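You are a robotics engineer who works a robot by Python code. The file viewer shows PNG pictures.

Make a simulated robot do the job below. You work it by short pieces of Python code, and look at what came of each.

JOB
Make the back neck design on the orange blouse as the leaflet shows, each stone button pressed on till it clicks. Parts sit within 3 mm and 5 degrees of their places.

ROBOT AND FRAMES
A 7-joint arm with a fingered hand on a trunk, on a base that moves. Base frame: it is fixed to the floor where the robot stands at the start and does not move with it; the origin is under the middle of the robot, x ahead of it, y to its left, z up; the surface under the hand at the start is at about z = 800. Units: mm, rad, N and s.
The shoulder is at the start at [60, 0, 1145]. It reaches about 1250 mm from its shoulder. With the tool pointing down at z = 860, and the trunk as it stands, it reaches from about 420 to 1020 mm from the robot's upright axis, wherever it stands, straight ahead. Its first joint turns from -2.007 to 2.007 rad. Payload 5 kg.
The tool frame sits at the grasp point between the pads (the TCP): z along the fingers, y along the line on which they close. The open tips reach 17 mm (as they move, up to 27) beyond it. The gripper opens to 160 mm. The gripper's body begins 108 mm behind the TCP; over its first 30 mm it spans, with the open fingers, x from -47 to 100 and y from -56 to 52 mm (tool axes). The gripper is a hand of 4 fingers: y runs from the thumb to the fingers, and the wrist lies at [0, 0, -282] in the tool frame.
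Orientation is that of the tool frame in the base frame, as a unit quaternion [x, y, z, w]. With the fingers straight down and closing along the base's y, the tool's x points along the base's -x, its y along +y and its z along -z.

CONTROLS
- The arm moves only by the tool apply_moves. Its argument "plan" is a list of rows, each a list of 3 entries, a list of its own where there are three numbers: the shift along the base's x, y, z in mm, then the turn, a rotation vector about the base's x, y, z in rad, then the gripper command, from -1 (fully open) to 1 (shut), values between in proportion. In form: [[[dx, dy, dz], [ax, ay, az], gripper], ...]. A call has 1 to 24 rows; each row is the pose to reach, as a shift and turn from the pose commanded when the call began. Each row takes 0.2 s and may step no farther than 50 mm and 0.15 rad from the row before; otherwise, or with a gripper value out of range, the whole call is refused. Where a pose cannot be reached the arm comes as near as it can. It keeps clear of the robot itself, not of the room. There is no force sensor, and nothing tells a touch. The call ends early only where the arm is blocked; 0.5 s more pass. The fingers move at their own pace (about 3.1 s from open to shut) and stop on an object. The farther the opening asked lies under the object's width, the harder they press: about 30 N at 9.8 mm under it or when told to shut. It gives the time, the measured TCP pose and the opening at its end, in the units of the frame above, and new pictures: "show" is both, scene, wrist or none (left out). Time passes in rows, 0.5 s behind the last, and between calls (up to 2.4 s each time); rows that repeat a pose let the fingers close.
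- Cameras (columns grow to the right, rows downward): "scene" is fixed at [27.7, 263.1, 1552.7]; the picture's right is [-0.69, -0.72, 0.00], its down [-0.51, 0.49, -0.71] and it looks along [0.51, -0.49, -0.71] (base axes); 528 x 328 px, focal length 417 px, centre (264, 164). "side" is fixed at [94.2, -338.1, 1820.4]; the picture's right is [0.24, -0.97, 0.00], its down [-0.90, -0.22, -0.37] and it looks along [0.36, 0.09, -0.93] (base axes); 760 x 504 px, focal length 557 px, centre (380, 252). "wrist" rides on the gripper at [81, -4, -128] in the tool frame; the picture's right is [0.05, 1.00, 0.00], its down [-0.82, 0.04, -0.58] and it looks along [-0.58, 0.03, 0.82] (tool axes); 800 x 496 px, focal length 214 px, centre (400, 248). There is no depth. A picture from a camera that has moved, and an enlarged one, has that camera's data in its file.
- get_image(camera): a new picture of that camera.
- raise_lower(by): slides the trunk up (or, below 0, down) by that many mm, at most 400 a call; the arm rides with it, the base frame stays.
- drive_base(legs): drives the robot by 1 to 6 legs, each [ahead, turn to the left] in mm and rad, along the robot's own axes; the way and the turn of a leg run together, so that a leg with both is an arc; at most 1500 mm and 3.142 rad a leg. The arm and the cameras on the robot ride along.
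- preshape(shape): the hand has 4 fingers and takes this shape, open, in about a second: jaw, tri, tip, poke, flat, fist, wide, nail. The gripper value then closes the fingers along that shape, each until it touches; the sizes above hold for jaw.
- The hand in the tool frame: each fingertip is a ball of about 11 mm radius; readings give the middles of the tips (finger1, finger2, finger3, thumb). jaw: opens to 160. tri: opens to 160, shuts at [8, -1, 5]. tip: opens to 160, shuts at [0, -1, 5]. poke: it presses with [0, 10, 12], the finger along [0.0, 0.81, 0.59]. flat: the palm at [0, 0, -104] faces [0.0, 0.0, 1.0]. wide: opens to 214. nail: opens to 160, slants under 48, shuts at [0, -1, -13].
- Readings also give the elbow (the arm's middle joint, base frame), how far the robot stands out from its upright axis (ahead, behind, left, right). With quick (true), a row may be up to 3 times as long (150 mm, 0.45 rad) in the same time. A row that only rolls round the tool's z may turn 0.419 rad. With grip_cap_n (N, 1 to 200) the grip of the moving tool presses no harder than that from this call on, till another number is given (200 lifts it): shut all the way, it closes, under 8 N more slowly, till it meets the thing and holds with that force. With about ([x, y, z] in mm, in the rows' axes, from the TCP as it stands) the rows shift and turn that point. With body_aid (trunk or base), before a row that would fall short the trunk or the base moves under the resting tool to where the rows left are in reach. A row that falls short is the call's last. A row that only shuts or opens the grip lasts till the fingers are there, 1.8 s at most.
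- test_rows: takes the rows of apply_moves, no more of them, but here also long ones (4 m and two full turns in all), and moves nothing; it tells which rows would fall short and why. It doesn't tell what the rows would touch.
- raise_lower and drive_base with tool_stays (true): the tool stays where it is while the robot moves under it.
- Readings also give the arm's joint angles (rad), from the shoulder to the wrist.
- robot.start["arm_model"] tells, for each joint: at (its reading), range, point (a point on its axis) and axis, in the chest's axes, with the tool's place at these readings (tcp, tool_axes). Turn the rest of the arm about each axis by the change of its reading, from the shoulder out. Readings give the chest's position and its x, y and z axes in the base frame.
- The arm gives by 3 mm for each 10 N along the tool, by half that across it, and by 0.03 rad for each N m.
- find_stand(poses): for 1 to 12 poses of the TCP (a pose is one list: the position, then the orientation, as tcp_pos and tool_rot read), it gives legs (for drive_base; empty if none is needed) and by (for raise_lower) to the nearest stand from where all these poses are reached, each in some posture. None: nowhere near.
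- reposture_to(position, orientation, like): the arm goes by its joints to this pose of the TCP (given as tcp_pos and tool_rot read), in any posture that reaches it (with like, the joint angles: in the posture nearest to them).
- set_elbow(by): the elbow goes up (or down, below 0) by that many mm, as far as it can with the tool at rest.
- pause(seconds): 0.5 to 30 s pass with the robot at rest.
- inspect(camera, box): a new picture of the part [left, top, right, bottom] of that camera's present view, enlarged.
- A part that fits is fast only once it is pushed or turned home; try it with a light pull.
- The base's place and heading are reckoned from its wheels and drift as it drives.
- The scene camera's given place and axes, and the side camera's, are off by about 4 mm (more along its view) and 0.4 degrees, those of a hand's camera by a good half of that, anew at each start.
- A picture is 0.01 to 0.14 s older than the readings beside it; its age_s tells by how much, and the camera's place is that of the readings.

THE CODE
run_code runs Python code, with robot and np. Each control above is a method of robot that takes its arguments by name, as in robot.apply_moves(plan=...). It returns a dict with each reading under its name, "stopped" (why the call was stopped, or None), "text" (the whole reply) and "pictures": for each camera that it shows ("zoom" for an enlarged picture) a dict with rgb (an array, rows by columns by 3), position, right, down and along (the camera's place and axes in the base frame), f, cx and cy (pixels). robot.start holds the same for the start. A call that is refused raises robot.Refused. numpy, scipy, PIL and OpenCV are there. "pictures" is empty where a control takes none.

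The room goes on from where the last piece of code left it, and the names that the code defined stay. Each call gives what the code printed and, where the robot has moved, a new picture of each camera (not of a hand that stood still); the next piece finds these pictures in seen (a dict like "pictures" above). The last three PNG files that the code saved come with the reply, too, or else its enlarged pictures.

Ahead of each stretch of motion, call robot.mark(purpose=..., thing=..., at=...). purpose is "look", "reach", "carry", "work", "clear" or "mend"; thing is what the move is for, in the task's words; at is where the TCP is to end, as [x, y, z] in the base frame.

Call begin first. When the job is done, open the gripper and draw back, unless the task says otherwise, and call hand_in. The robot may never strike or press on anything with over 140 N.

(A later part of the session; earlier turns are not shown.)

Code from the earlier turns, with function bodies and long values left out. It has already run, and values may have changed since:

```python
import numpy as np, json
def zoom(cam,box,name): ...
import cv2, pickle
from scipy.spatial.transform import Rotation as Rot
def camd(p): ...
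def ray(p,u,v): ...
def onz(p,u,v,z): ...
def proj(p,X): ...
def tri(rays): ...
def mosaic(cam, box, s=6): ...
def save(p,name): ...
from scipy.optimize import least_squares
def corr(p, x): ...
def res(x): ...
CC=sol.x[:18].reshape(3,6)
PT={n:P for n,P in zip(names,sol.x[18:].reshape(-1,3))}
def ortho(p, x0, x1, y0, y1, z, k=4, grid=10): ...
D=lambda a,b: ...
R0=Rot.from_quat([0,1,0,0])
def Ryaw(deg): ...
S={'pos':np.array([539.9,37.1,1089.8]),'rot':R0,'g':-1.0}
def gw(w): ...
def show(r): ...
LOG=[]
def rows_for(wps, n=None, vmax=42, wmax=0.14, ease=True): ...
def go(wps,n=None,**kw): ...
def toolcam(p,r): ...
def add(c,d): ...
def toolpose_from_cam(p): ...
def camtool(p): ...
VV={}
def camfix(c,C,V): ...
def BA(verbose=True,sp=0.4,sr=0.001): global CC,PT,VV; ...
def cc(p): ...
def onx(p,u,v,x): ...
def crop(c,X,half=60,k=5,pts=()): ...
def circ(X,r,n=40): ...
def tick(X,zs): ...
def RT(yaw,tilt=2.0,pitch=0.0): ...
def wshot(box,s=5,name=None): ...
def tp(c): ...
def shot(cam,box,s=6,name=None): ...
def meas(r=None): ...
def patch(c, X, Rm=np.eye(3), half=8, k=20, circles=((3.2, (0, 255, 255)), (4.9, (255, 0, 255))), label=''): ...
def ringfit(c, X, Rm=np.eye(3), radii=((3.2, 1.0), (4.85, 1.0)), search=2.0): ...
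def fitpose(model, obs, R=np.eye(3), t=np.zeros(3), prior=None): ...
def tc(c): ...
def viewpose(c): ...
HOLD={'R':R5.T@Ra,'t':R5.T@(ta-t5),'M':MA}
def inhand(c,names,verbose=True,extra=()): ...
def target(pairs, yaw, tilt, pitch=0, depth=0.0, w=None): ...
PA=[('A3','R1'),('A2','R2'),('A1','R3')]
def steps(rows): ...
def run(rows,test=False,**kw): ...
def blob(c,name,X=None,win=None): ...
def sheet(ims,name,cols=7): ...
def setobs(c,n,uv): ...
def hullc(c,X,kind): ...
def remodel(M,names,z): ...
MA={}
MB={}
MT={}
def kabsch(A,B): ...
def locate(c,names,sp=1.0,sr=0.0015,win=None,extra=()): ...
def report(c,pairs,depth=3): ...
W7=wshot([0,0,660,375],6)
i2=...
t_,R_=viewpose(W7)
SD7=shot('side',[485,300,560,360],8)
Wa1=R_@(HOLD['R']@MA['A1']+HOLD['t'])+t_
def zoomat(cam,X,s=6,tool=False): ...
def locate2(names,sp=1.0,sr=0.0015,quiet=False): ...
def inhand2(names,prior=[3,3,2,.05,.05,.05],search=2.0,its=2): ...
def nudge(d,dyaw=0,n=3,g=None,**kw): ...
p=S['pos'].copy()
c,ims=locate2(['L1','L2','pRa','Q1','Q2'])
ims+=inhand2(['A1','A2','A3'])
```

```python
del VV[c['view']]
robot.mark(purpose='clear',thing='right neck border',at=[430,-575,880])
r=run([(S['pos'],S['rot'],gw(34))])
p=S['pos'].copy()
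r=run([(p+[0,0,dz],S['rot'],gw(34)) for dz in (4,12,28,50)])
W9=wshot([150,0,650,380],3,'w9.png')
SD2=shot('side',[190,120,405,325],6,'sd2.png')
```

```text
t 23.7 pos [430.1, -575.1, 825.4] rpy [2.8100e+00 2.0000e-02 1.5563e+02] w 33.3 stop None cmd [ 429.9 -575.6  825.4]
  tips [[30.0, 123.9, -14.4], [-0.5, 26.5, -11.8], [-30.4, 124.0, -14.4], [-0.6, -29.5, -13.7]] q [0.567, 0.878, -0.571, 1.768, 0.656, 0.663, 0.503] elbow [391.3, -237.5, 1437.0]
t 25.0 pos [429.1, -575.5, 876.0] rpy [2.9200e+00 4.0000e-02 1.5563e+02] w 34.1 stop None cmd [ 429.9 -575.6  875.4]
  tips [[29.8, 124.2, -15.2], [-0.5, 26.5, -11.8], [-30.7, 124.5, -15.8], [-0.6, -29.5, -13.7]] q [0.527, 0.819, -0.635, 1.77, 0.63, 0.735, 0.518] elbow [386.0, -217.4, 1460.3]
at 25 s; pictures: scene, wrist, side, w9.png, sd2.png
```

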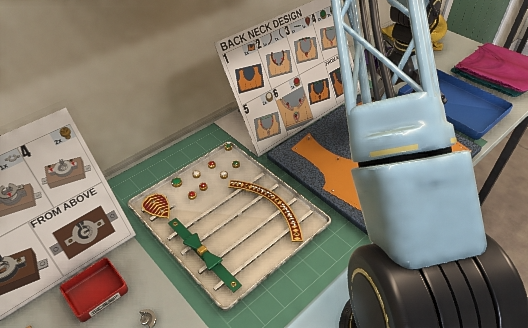

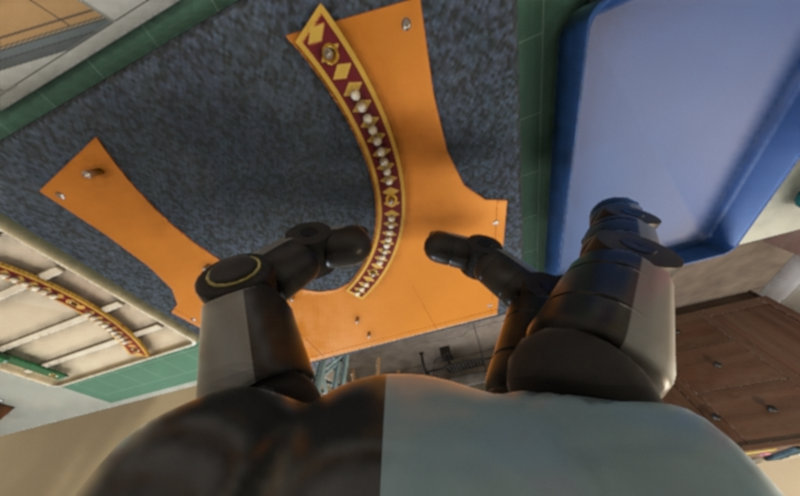

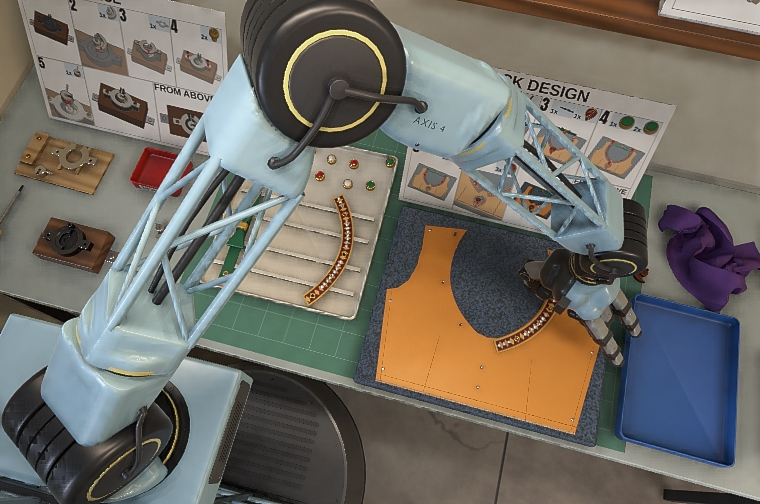

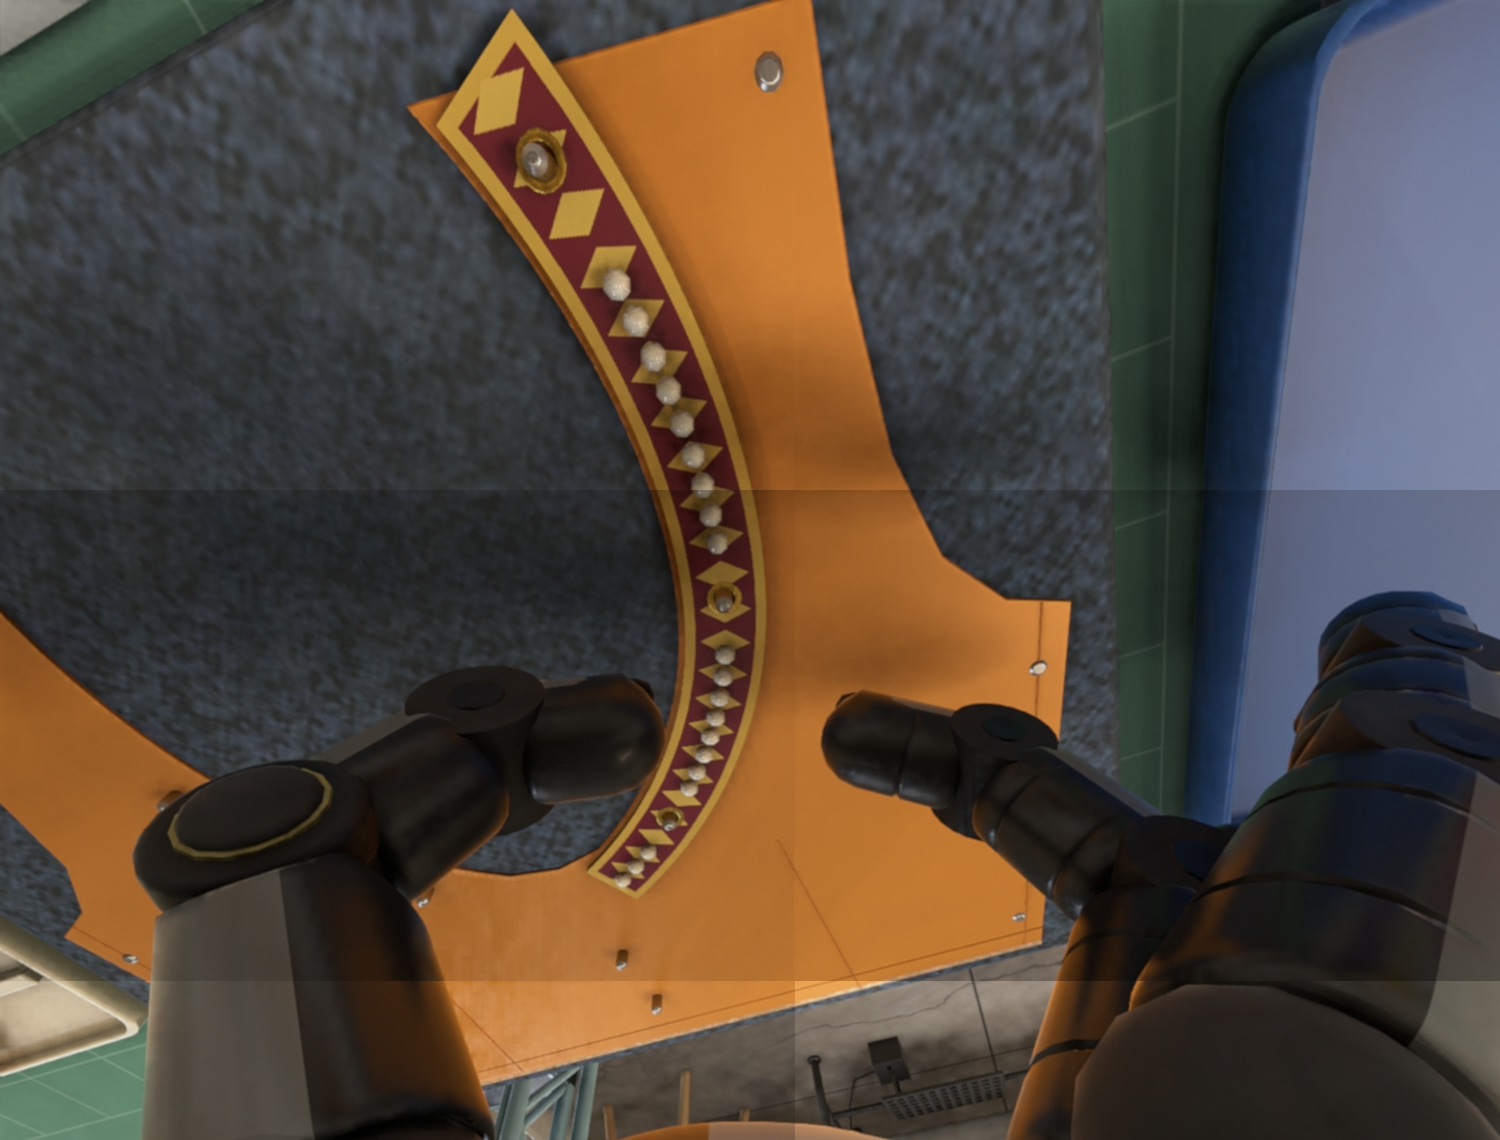

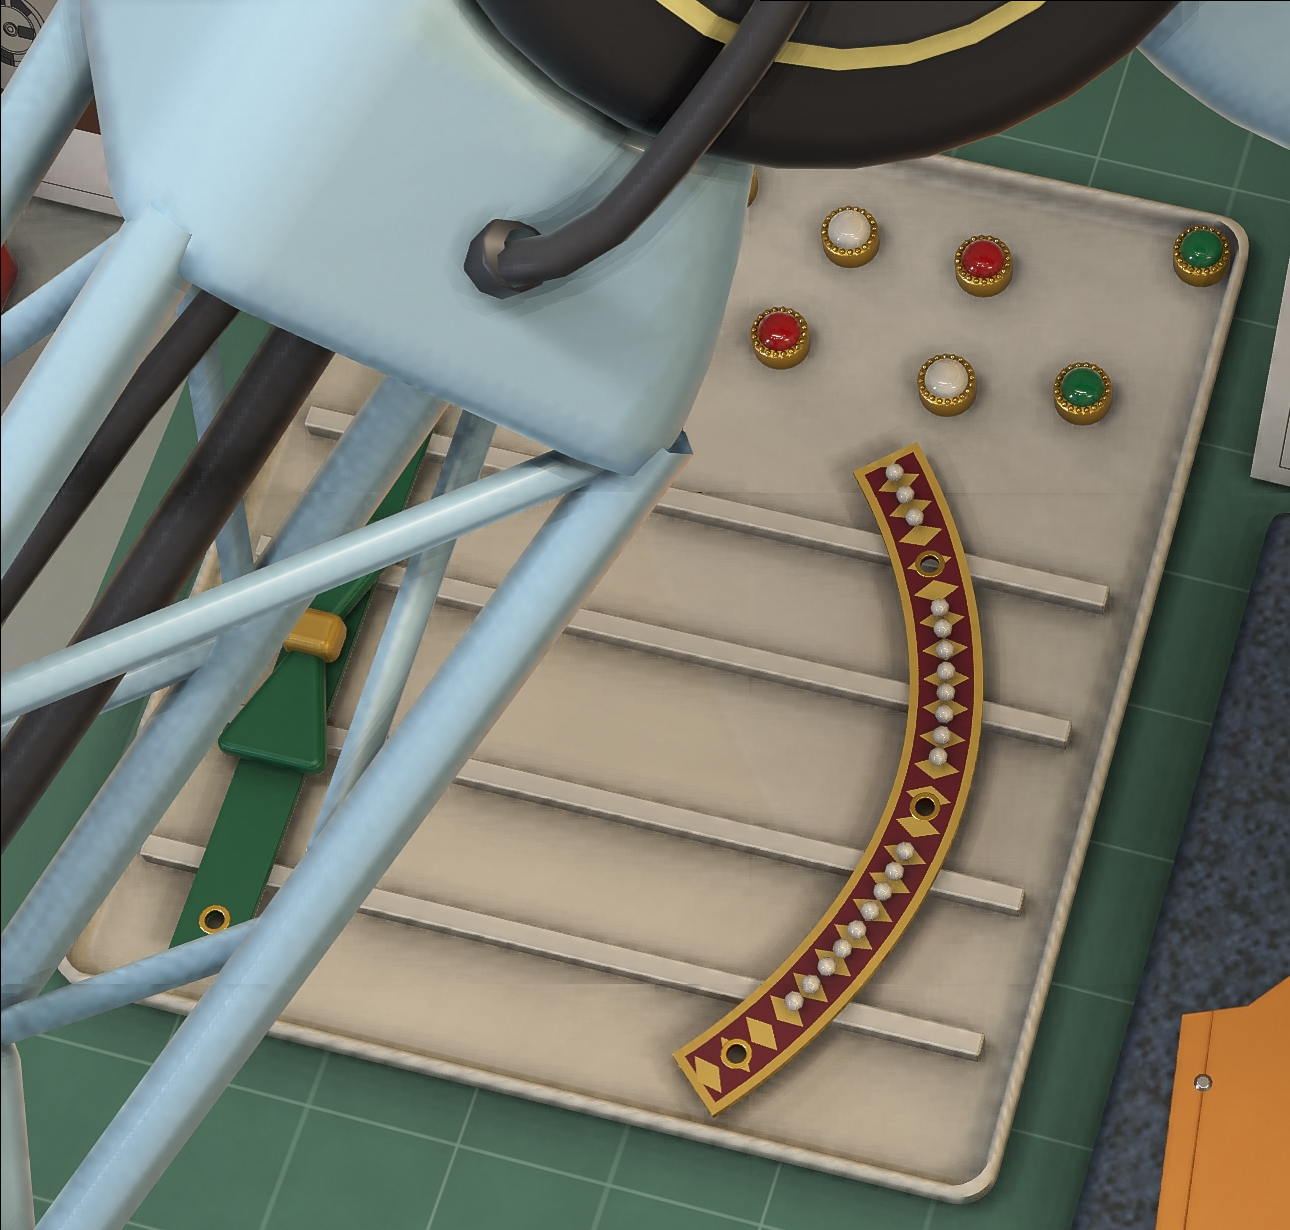

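```python
k=cc(SD2)
newB={n:ringfit(k,onz(k,u,v,815.4))[1] for n,(u,v) in {'B1':(929,564),'B2':(925,806),'B3':(736,1053),'T2':(213,919)}.items()}
allM={**MB,**MT}
def fit2d(A,B):
    A=np.array(A)[:,:2];B=np.array(B)[:,:2];a=A-A.mean(0);b=B-B.mean(0)
    th=np.arctan2((a[:,0]*b[:,1]-a[:,1]*b[:,0]).sum(),(a*b).sum());R=Rot.from_euler('z',th).as_matrix()
    t=np.r_[B.mean(0)-R[:2,:2]@A.mean(0),0];return R,t,np.degrees(th),(A@R[:2,:2].T+t[:2]-B)
Rt,tt,th,e=fit2d([allM[n] for n in newB],list(newB.values()));print(th,tt,e.round(2),newB)
# middle of border B in its model frame (mirror of A's: 5.7 mm beyond the middle eyelet)
gB=MB['B2']+np.array([5.7,-0.2,0]);GB=Rt@gB+tt;print('grasp',GB)
yawB=-0.75+th
RB=RT(yawB,6.5)
pinch=np.array([1.3,-2.8,-6.3])
tB=GB-RB.apply(pinch)-[0,0,0.7];print(tB)
robot.mark(purpose='reach',thing='left neck border',at=tB.round(1).tolist())
wps=[([440,-480,900],RT(-150,4),gw(35)),([452,-290,895],RT(-65,5.5),gw(35)),([tB[0],tB[1]-12,868],RT(-14,6.5),gw(35)),(tB+[0,0,14],RB,gw(35))]
rows=rows_for(wps,n=31);print(steps(rows))
if run(rows[:24],test=True): r=run(rows)
```

```text
0.36348180701825167 [ 0.08367431 -9.00922007  0.        ] [[-0.06  0.01]
 [-0.02  0.05]
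 [ 0.05  0.03]
 [ 0.03 -0.09]] {'B1': array([ 537.92181816, -157.85051431,  815.4       ]), 'B2': array([ 453.94058233, -178.41342272,  815.4       ]), 'B3': array([ 359.9433529 , -142.16662642,  815.4       ]), 'T2': array([364.14003601,  31.84312246, 815.4       ])}
grasp [ 459.62297143 -178.52293786  815.4       ]
[ 460.94652022 -175.0366057   808.75746631]
(np.float64(17.43929353532257), 0.1255331261765194)
every row is in reach
fingertips at the last pose, as now bent (base frame): [[514.0, -124.0, 916.0], [473.0, -216.0, 903.0], [560.0, -162.0, 916.0], [436.0, -259.0, 899.0]]
t 30.3 pos [455.4, -235.3, 887.3] rpy [  6.17  -0.15 -40.8 ] w 35.1 stop None cmd [ 457.1 -235.9  888.3]
  tips [[29.8, 124.2, -15.2], [-0.4, 28.3, -11.4], [-30.7, 124.5, -15.8], [-0.6, -29.5, -13.7]] q [0.817, 0.44, 0.244, 2.339, 0.003, 0.36, -1.456] elbow [241.9, -174.0, 1578.4]
t 32.2 pos [459.6, -175.0, 827.3] rpy [ 6.54  0.26 -0.56] w 35.1 stop None cmd [ 460.9 -175.   822.8]
  tips [[29.8, 124.2, -15.2], [-0.4, 28.3, -11.4], [-30.7, 124.5, -15.8], [-0.6, -29.5, -13.7]] q [0.744, 0.585, 0.302, 2.347, -0.23, 0.291, -1.822] elbow [293.6, -198.9, 1539.0]
at 32 s; pictures: scene, wrist, side
```

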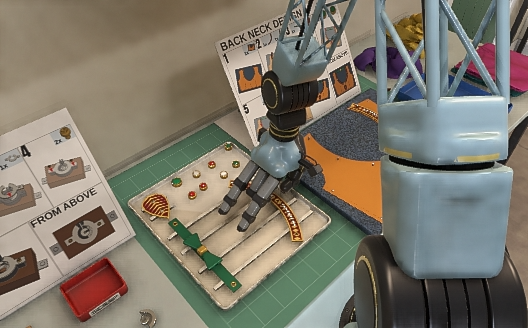

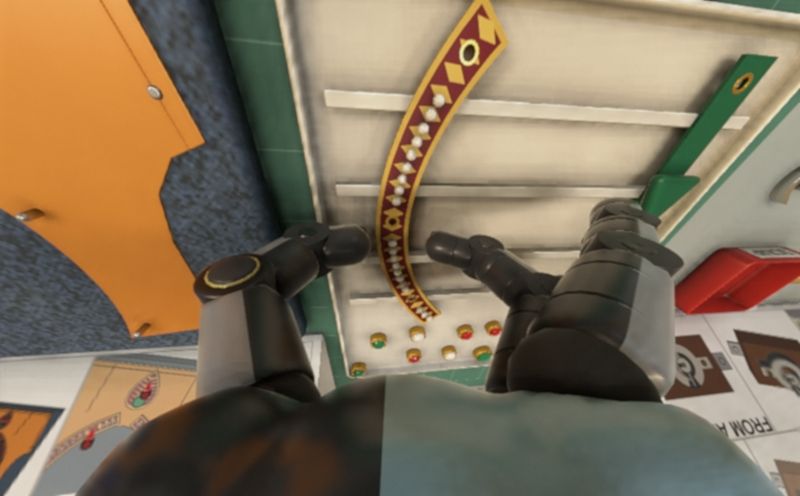

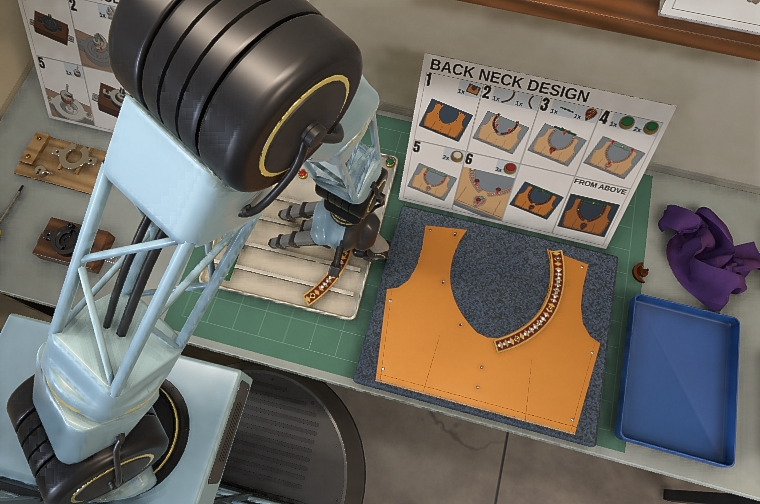

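```python
def locate_rings(P,sp=1.0,sr=0.0015,search=2.5,posts=()):
    # P: name -> world point of a resting eyelet
    cs={n:zoomat('wrist',X) for n,X in P.items()}; cp={n:zoomat('wrist',PT[n]) for n in posts}
    c0=list(cs.values())[0]
    for it in range(2):
        ims=[];uvs=[]
        for n,X in P.items():
            k=cc(cs[n]);uv,Q=ringfit(k,X,search=search); ims.append(cv2.resize(patch(k,Q,label=n),(200,200),interpolation=cv2.INTER_AREA)); uvs.append((cs[n],X,uv))
        for n in posts:
            uv,im=blob(cp[n],n); ims.append(im); uvs.append((cp[n],PT[n],uv))
        def res(v):
            return np.r_[np.concatenate([(proj(camfix(c,CC,{c['view']:v}),X)-uv)/1.0 for c,X,uv in uvs]),v/np.array([sp]*3+[sr]*3)]
        s=least_squares(res,VV.get(c0['view'],np.zeros(6)),x_scale=[1,1,1,.005,.005,.005],loss='soft_l1',f_scale=1.5)
        VV[c0['view']]=s.x
    t,R=viewpose(c0)
    print('view',s.x[:3].round(2),(s.x[3:]*1e3).round(1),'res',s.fun[:-6].round(1));print('tool',t.round(2),(Rot.from_matrix(R)*R0.inv()).as_euler('xyz',degrees=True).round(2),'cmd',S['pos'].round(2))
    return c0,ims
PB={n:newB[n] for n in('B2','B3')}
c,ims=locate_rings(PB,posts=['pLa','L2']);sheet(ims,'t.png')
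```

```text
view [ 0.06 -0.03 -0.83] [ 0.6  0.3 -0.5] res [ 0.1 -0.1  0.   0.4 -0.3 -0.4  0.2  0.1]
tool [ 460.17 -174.93  825.86] [ 6.45  0.26 -0.62] cmd [ 460.95 -175.04  822.76]
at 32 s; pictures: t.png
```

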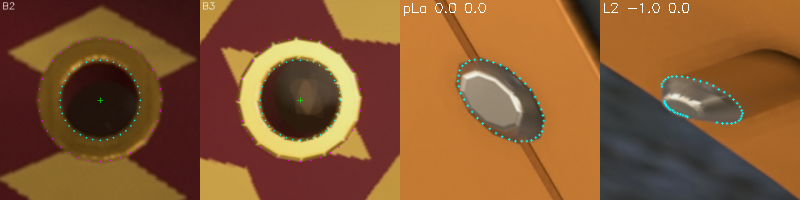

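```python
RB=RT(yawB,6.0);tB=GB-RB.apply([1.3,-2.4,-6.3])-[0,0,0.6];print(tB)
p=S['pos'].copy()
rows=[(p+(tB-p)*a,RB,gw(25)) for a in (0.2,0.45,0.7,0.87,0.96,1.0)]
r=run(rows)
c,ims=locate_rings({'B3':newB['B3'],'B2':newB['B2']},posts=['pLa']);sheet(ims,'t.png')
W10=wshot([240,0,560,380],3,'w10.png')
```

```text
[ 460.94348589 -175.48639504  808.78538037]
t 33.9 pos [461.1, -174.7, 811.7] rpy [ 5.5  -0.22 -0.13] w 21.8 stop None cmd [ 460.9 -175.5  808.8]
  tips [[30.4, 120.6, -11.7], [0.1, 22.1, -12.0], [-30.4, 122.5, -13.0], [0.6, -23.7, -14.7]] q [0.703, 0.611, 0.26, 2.351, -0.255, 0.243, -1.805] elbow [312.4, -198.6, 1530.9]
view [0.1  0.48 0.79] [-0.1  0.2 -1.5] res [ 0.2  0.2 -0.2 -0.1 -0.  -0.1]
tool [ 460.51 -176.51  810.98] [ 5.53 -0.28 -0.16] cmd [ 460.94 -175.49  808.79]
at 34 s; pictures: scene, wrist, side, t.png, w10.png
```

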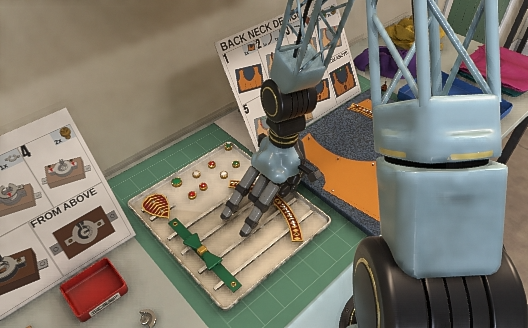

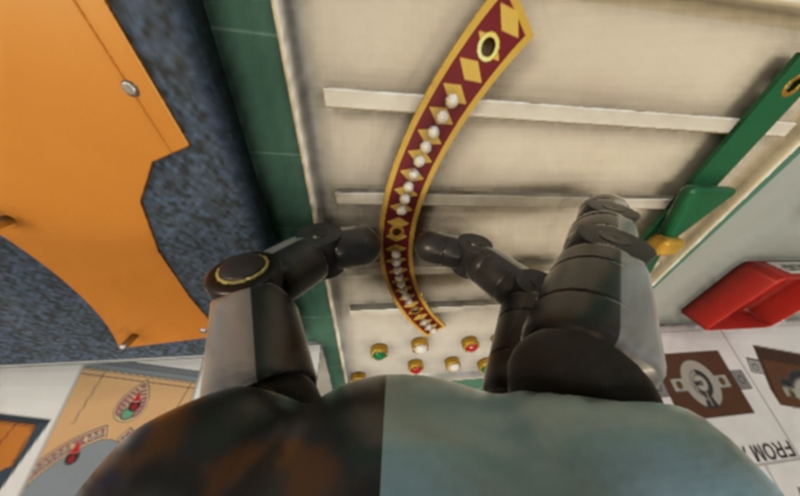

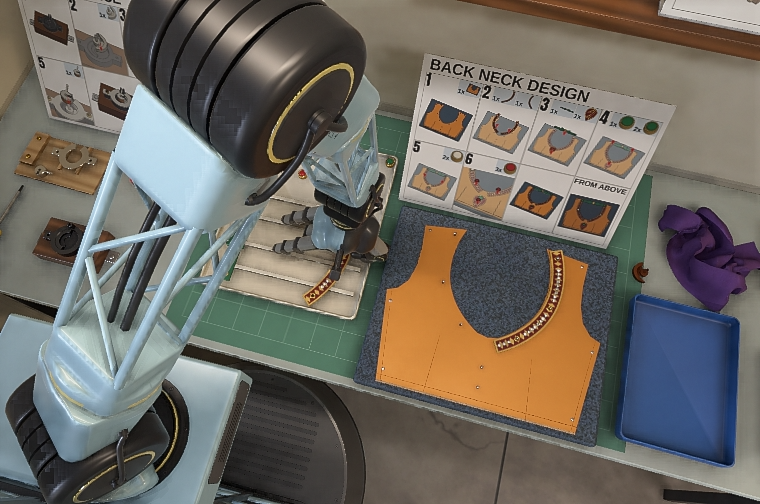

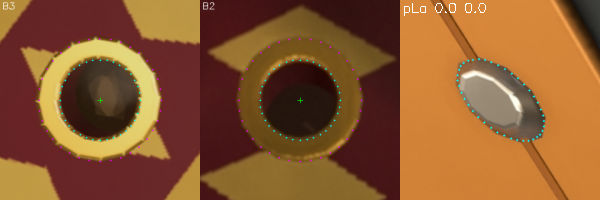

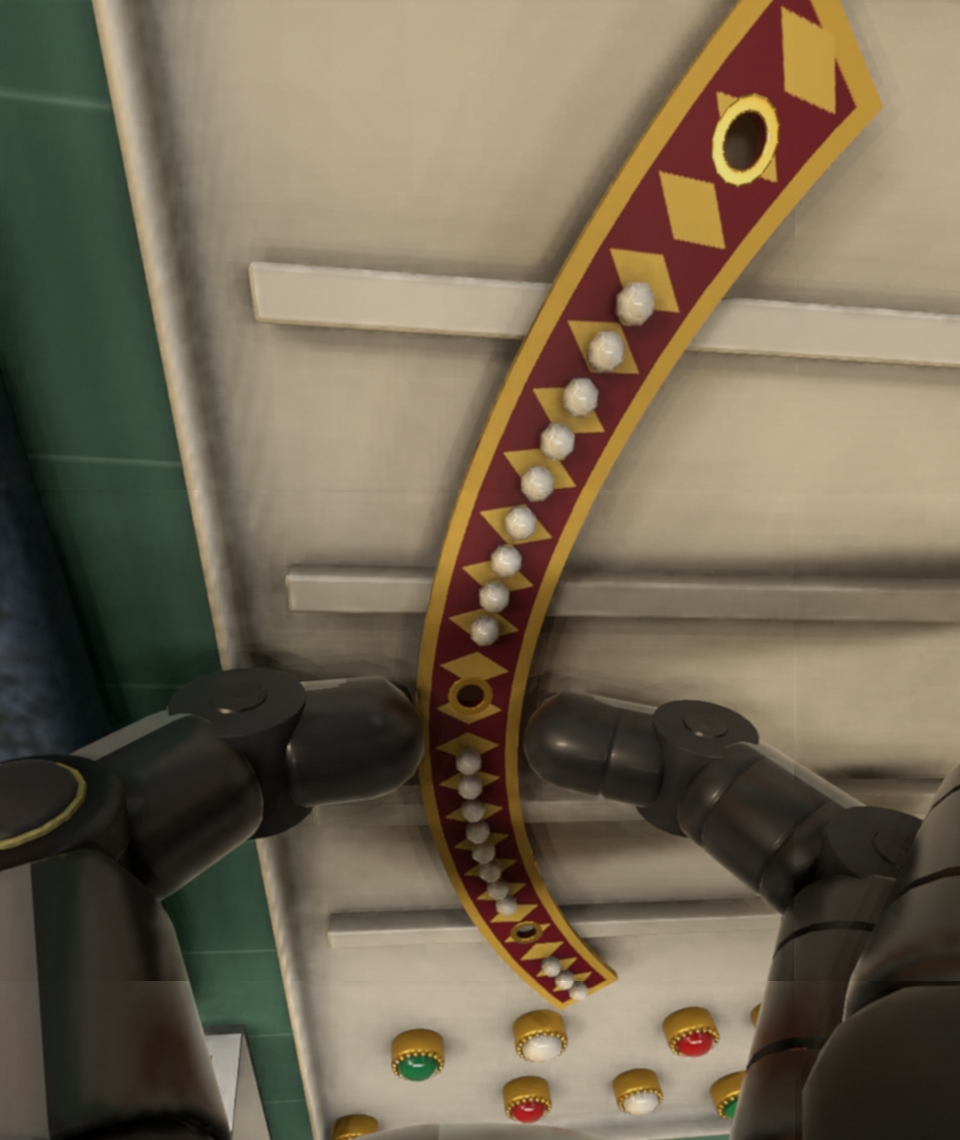

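```python
RB=RT(yawB,2.5);tB=np.array([461.2,-175.3,808.9])
r=run([(tB,RT(yawB,4),gw(25)),(tB,RB,gw(25))])
c,ims=locate_rings({'B3':newB['B3'],'B2':newB['B2']},posts=['pLa'])
t_,R_=viewpose(c)
if t_[2]<810.0:
    r=run([(tB,RB,gw(11))],grip_cap_n=8)
W10=wshot([240,0,560,380],3,'w10.png')
```

```text
t 34.9 pos [460.1, -175.4, 809.6] rpy [ 2.29 -0.11 -0.23] w 24.7 stop None cmd [ 461.2 -175.3  808.9]
  tips [[29.4, 125.2, -15.2], [-0.3, 23.1, -12.4], [-30.4, 125.1, -15.4], [-0.7, -25.9, -13.0]] q [0.586, 0.599, 0.168, 2.367, -0.279, 0.208, -1.74] elbow [325.6, -169.7, 1535.3]
view [-1.74  0.01  0.37] [-2.   0.5 -2.3] res [-0.   0.7  0.8 -1.  -0.4 -0.1]
tool [ 460.56 -175.57  809.53] [ 2.21 -0.15 -0.43] cmd [ 461.2 -175.3  808.9]
t 36.0 pos [460.0, -175.5, 809.4] rpy [ 2.52 -0.11 -0.35] w 17.6 stop None cmd [ 461.2 -175.3  808.9]
  tips [[30.2, 116.3, -8.5], [0.4, 18.0, -12.2], [-30.8, 116.4, -7.2], [0.5, -21.3, -14.1]] q [0.593, 0.599, 0.173, 2.365, -0.278, 0.209, -1.742] elbow [327.2, -168.9, 1532.2]
at 36 s; pictures: scene, wrist, side, w10.png
```

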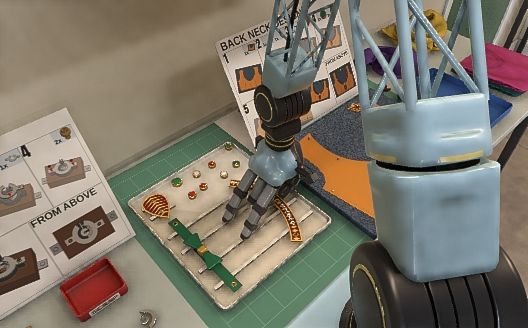

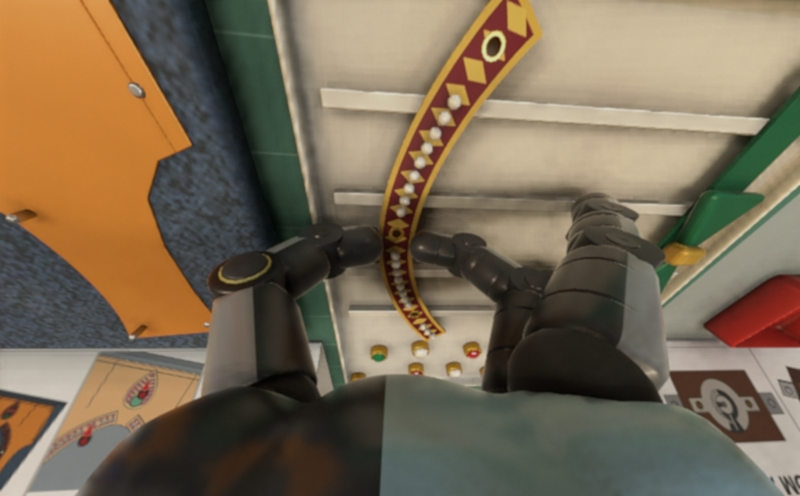

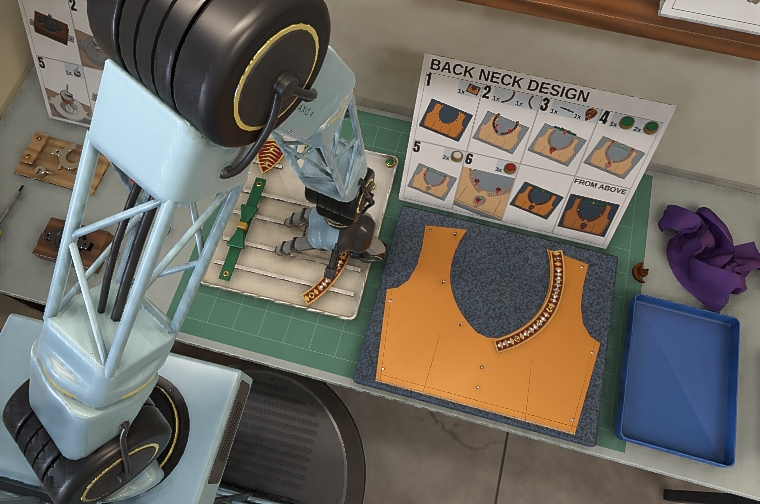

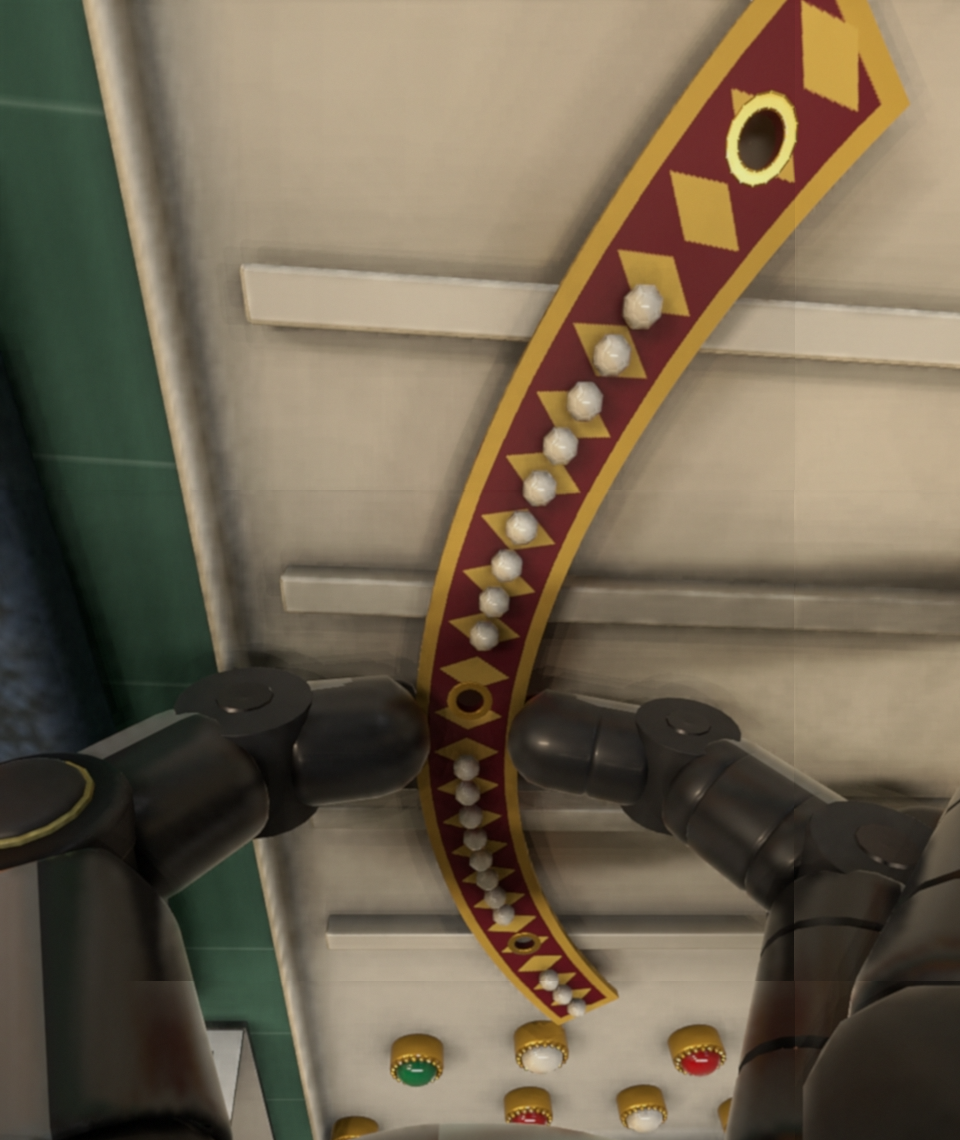

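```python
robot.mark(purpose='carry',thing='left neck border',at=[434,-378,825])
t_,R_=viewpose(c)
HOLD={'M':MB,'R':R_.T@Rt,'t':R_.T@(tt-t_)}
p=S['pos'].copy()
r=run([(p+[0,0,dz],S['rot'],S['g']) for dz in (3,8,16,24,34,44,50)])
W11=wshot([240,0,560,380],3,'w11.png')
ims=inhand2(['B1','B2','B3'],search=4,its=3);sheet(ims,'t.png')
```

```text
t 37.8 pos [460.5, -174.9, 859.1] rpy [ 2.52 -0.11 -0.35] w 15.0 stop None cmd [ 461.2 -175.3  858.9]
  tips [[30.1, 107.6, -2.2], [-0.8, 17.4, -12.0], [-29.1, 108.4, -2.2], [0.5, -21.3, -14.1]] q [0.661, 0.489, 0.251, 2.372, -0.246, 0.319, -1.768] elbow [280.2, -158.6, 1570.5]
holes in tool {'B1': [-77.46, 16.43, -8.26], 'B2': [6.86, -2.3, -5.58], 'B3': [99.93, 35.9, -2.08]} change [-1.71 -2.13  1.61] res [-0.  0. -0. -0. -0. -0.]
at 38 s; pictures: scene, wrist, side, w11.png, t.png
```

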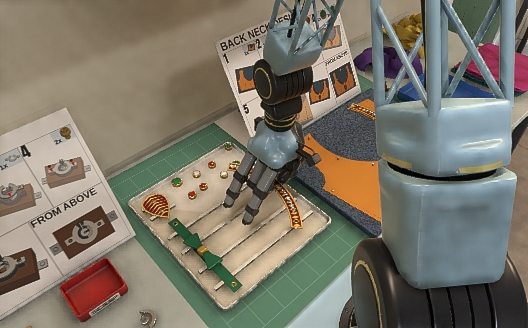

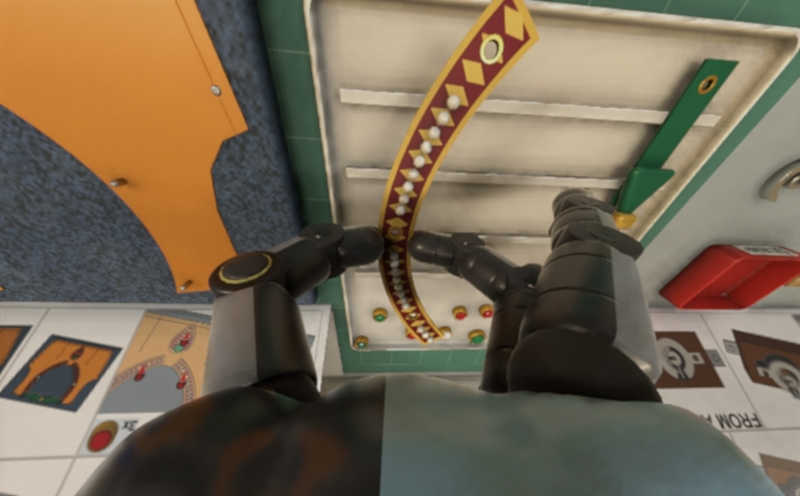

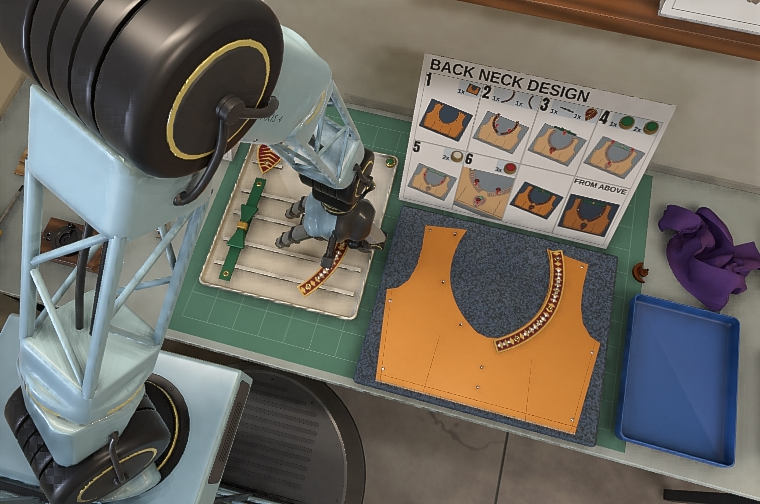

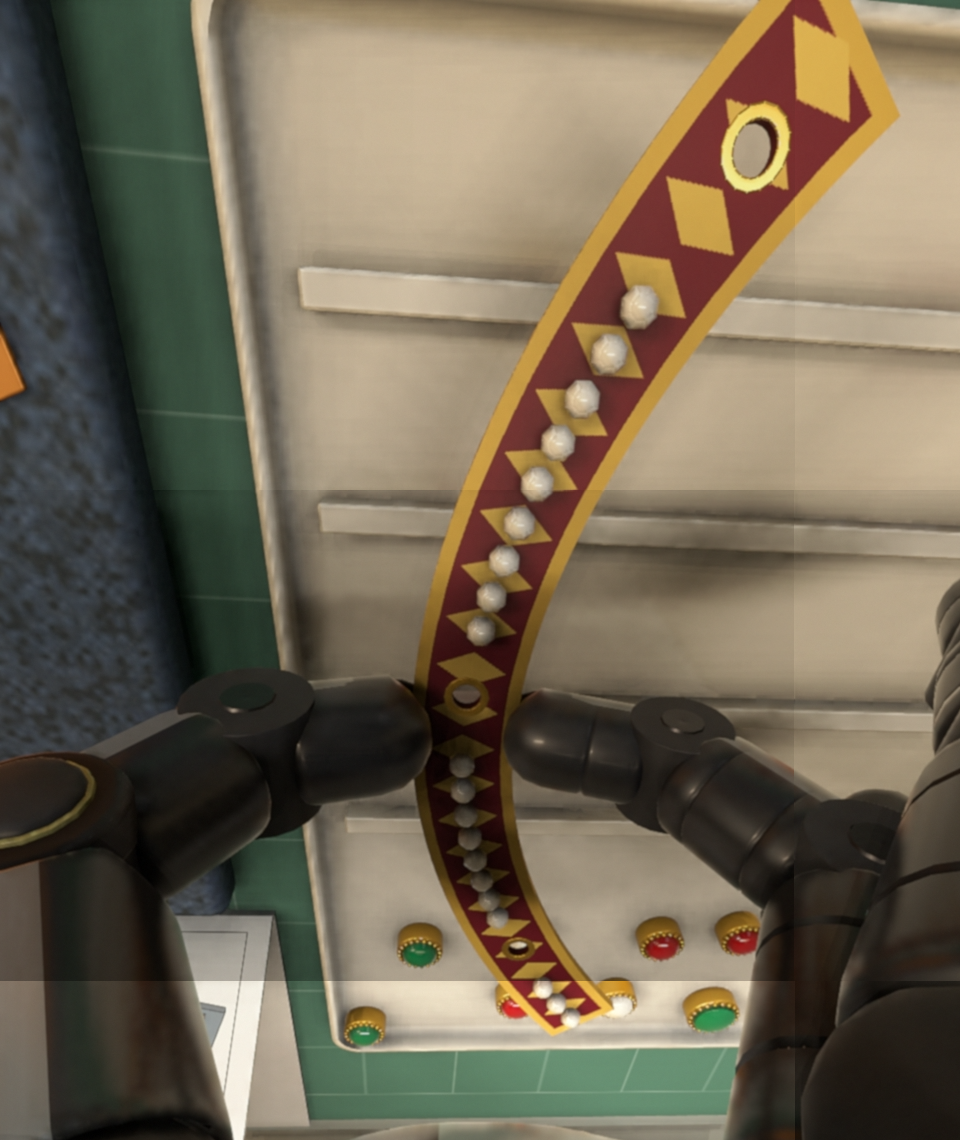

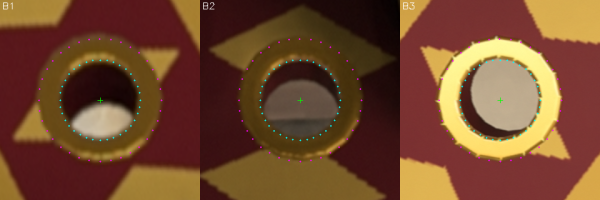

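```python
PBp=[('B3','L1'),('B2','L2'),('B1','L3')]
for pit in(-2,0,2):
    xy,yaw,dz,e=target(PBp,-160,4.5,pit,depth=3);print(pit,xy,yaw,dz,e.round(2))
best=min(np.arange(-3,3.01,.1),key=lambda q:abs(np.subtract(*target(PBp,-160,4.5,q,depth=3)[2][[0,2]])))
xy,yaw,dz,e=target(PBp,-160,4.5,best,depth=3);print(best,xy,yaw,dz)
zt=834.7+5-dz[0]
OFF=np.array([2.8,0.3,0.7])
T=np.r_[xy,zt]+OFF
wps=[([452,-230,885],RT(-45,3,best/3),S['g']),([440,-340,880],RT(-120,4,best*.8),S['g']),(T+[0,0,14],RT(yaw+3,4.5,best),S['g']),(T,RT(yaw,4.5,best),S['g'])]
rows=rows_for(wps,n=24);print(steps(rows))
```

```text
-2 [ 433.98108045 -380.31965265] -159.3835210748284 [-1.57360774  2.1551969   9.22892639] [-0.23 -0.   -0.03 -0.15  0.26  0.15]
0 [ 434.09428905 -380.27627429] -159.545823906064 [1.89913466 2.39176346 6.5336493 ] [-0.13  0.03  0.01 -0.14  0.12  0.11]
2 [ 434.21693929 -380.23117292] -159.70021640940467 [5.37299219 2.62519322 3.83198009] [-0.12  0.03  0.05 -0.12  0.07  0.09]
1.5000000000000036 [ 434.1853923  -380.24261248] -159.66233966307507 [4.50465475 2.56714548 4.50781674]
(np.float64(13.473633763493467), 0.12644612155949286)
at 38 s; pictures: none, as the robot has not moved
```

```python
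def visible(names,margin=14):
    base=robot.get_image(camera='wrist')['pictures']['wrist'];c=camd(base);c['cam']='wrist';c['view']='v%d'%len(LOG)
    out=[]
    for n in names:
        k=cc(c);u,v=proj(k,PT[n])
        if (PT[n]-k['position'])@k['along']>0 and margin<u<800-margin and margin<v<496-margin: out.append((n,int(u),int(v)))
    return out
ALLF=['L1','L2','L3','R1','R2','R3','Q1','Q2','pLs','pLa','pLb','pRs','pRa','pRb']
if run(rows,test=True):
    r=run(rows)
    print(visible(ALLF))
```

```text
every row is in reach
fingertips at the last pose, as now bent (base frame): [[502.0, -469.0, 847.0], [441.0, -394.0, 849.0], [445.0, -490.0, 846.0], [428.0, -358.0, 848.0]]
t 43.1 pos [435.3, -380.4, 834.8] rpy [   4.56    1.38 -159.19] w 14.8 stop None cmd [ 437.  -379.9  835.9]
  tips [[29.6, 108.2, -3.3], [-0.8, 17.4, -12.0], [-29.1, 107.6, -3.2], [0.5, -21.3, -14.1]] q [0.487, 0.623, -0.349, 2.204, 0.641, 0.321, -0.166] elbow [341.3, -164.0, 1527.8]
[('L1', 485, 48), ('L2', 394, 224), ('L3', 410, 306), ('R1', 696, 207), ('R2', 581, 295), ('R3', 496, 328), ('Q1', 424, 353), ('Q2', 410, 369), ('pLa', 253, 245), ('pLb', 261, 344), ('pRs', 706, 225), ('pRa', 582, 339), ('pRb', 505, 383)]
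at 43 s; pictures: scene, wrist, side
```

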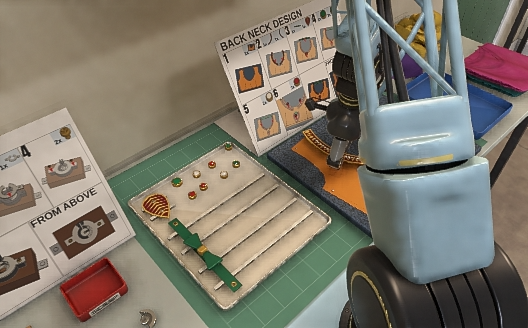

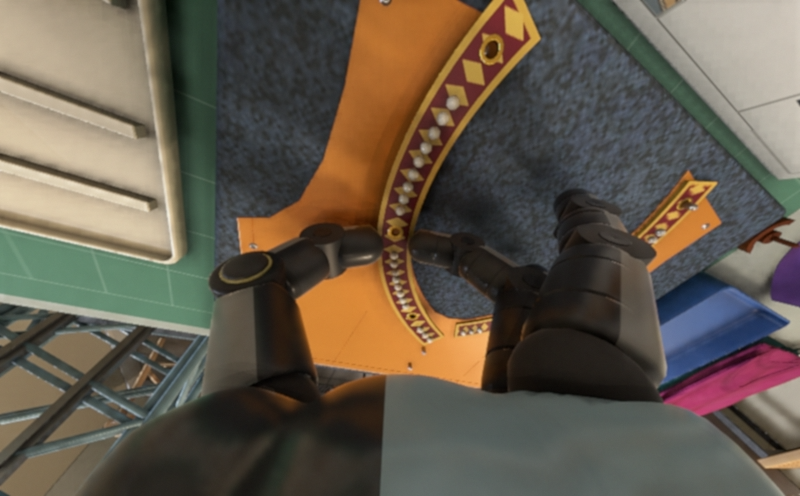

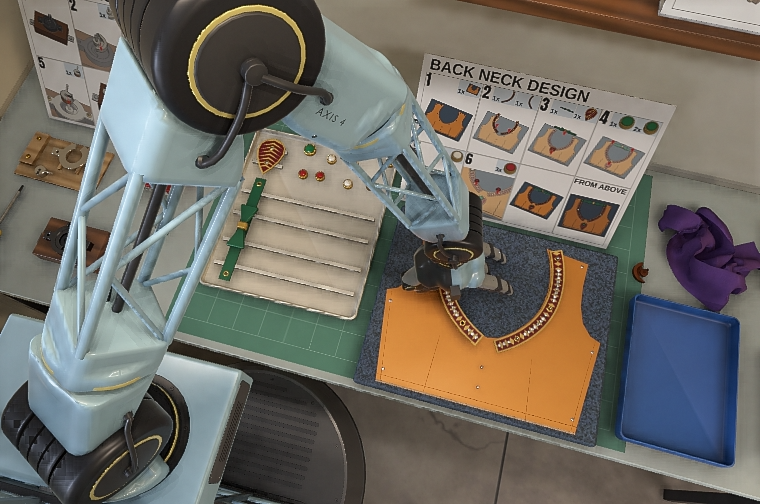

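```python
c,ims=locate2(['pLa','pRs','Q1','Q2']); ims+=inhand2(['B1','B2','B3']); d,dy=report(c,PBp)
z=zoomat('wrist',PT['L1']); ims.append(patch(cc(z),PT['L1'],half=5,circles=((1.05,(0,255,255)),(2.5,(255,0,255))),label='L1'))
sheet(ims,'t.png',8)
```

```text
view [ 0.43  0.26 -0.43] [-0.  -0.7  0.3] res [ 0.1  0.1  0.1 -0.1  0.1 -0.2 -0.4 -0.1]
holes in tool {'B1': [-77.8, 16.29, -8.16], 'B2': [6.5, -2.44, -5.16], 'B3': [99.62, 35.76, -2.85]} change [-1.49  0.12 -0.05] res [-0.  0.  0.  0.  0. -0.]
B3 bottom minus L1 tip [-1.1  -0.25  4.52]
B2 bottom minus L2 tip [-0.94 -1.04  4.48]
B1 bottom minus L3 tip [-0.67 -1.18  6.93]
tool [ 433.55 -381.1   834.16] [   4.52    1.38 -159.24] need dxy [0.97 0.9 ] dyaw -0.43
at 43 s; pictures: t.png
```

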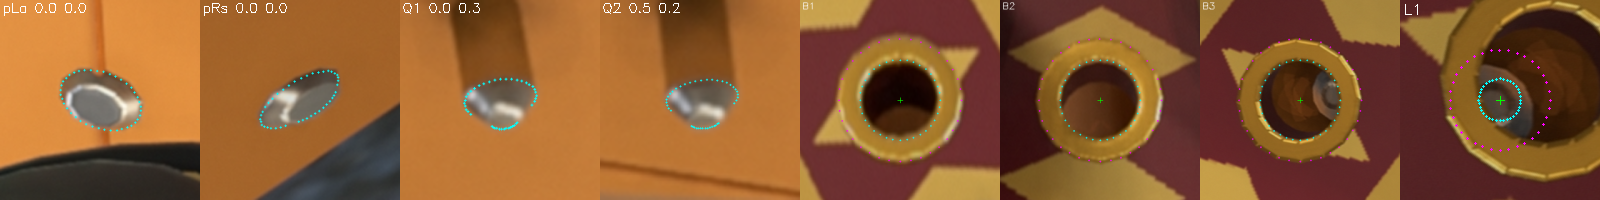

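```python
r=nudge([0.9,0.5,-3.6],-0.35,n=3)
c,ims=locate2(['pLa','pRs','Q1','Q2']); ims+=inhand2(['B1','B2','B3']); d,dy=report(c,PBp)
sheet(ims,'t.png',8)
if np.linalg.norm(d)<1.2 and abs(dy)<0.45:
    p=S['pos'].copy();Rn=Rot.from_euler('z',dy*.8,degrees=True)*S['rot']
    r=run([(p+[d[0]*.8,d[1]*.8,-dz],Rn,S['g']) for dz in (0.7,2,3.5,5,6.5,8)])
    ims=inhand2(['B1','B2','B3']);sheet(ims,'t2.png',8)
    W12=wshot([300,0,620,380],3,'w12.png');print(tp(W12))
```

```text
t 44.1 pos [436.0, -378.6, 832.1] rpy [   4.42    1.3  -159.67] w 14.8 stop None cmd [ 437.9 -379.4  832.3]
  tips [[29.6, 108.2, -3.3], [-0.8, 17.4, -12.0], [-29.1, 107.6, -3.2], [0.5, -21.3, -14.1]] q [0.487, 0.627, -0.346, 2.206, 0.648, 0.314, -0.161] elbow [341.3, -164.4, 1525.8]
view [ 1.04 -0.74  0.31] [-0.5  1.8 -1.1] res [-0.1 -0.6 -0.2  0.1  0.1  0.6  0.5  0.2]
holes in tool {'B1': [-77.8, 16.29, -8.16], 'B2': [6.5, -2.44, -5.16], 'B3': [99.62, 35.76, -2.85]} change [0. 0. 0.] res [-0.  0.  0.  0.  0. -0.]
B3 bottom minus L1 tip [ 0.23 -0.64  2.22]
B2 bottom minus L2 tip [ 0.43 -0.22  2.32]
B1 bottom minus L3 tip [0.15 0.51 4.88]
tool [ 434.86 -380.22  832.  ] [   4.5     1.3  -159.93] need dxy [-0.35  0.03] dyaw 0.26
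t 45.5 pos [436.4, -379.2, 823.2] rpy [   4.42    1.3  -159.67] w 15.0 stop None cmd [ 437.6 -379.4  824.3]
  tips [[29.6, 108.2, -3.3], [-0.8, 17.4, -12.0], [-29.1, 107.6, -3.2], [0.5, -21.3, -14.1]] q [0.503, 0.642, -0.326, 2.203, 0.656, 0.298, -0.171] elbow [343.3, -172.4, 1519.2]
holes in tool {'B1': [-77.86, 16.2, -8.07], 'B2': [6.45, -2.54, -5.16], 'B3': [99.58, 35.64, -3.39]} change [-0.44  0.15 -0.02] res [0. 0. 0. 0. 0. 0.]
(array([ 434.31, -380.43,  823.89]), array([   4.5 ,    1.41, -159.73]))
at 46 s; pictures: scene, wrist, side, t.png, t2.png, w12.png
```

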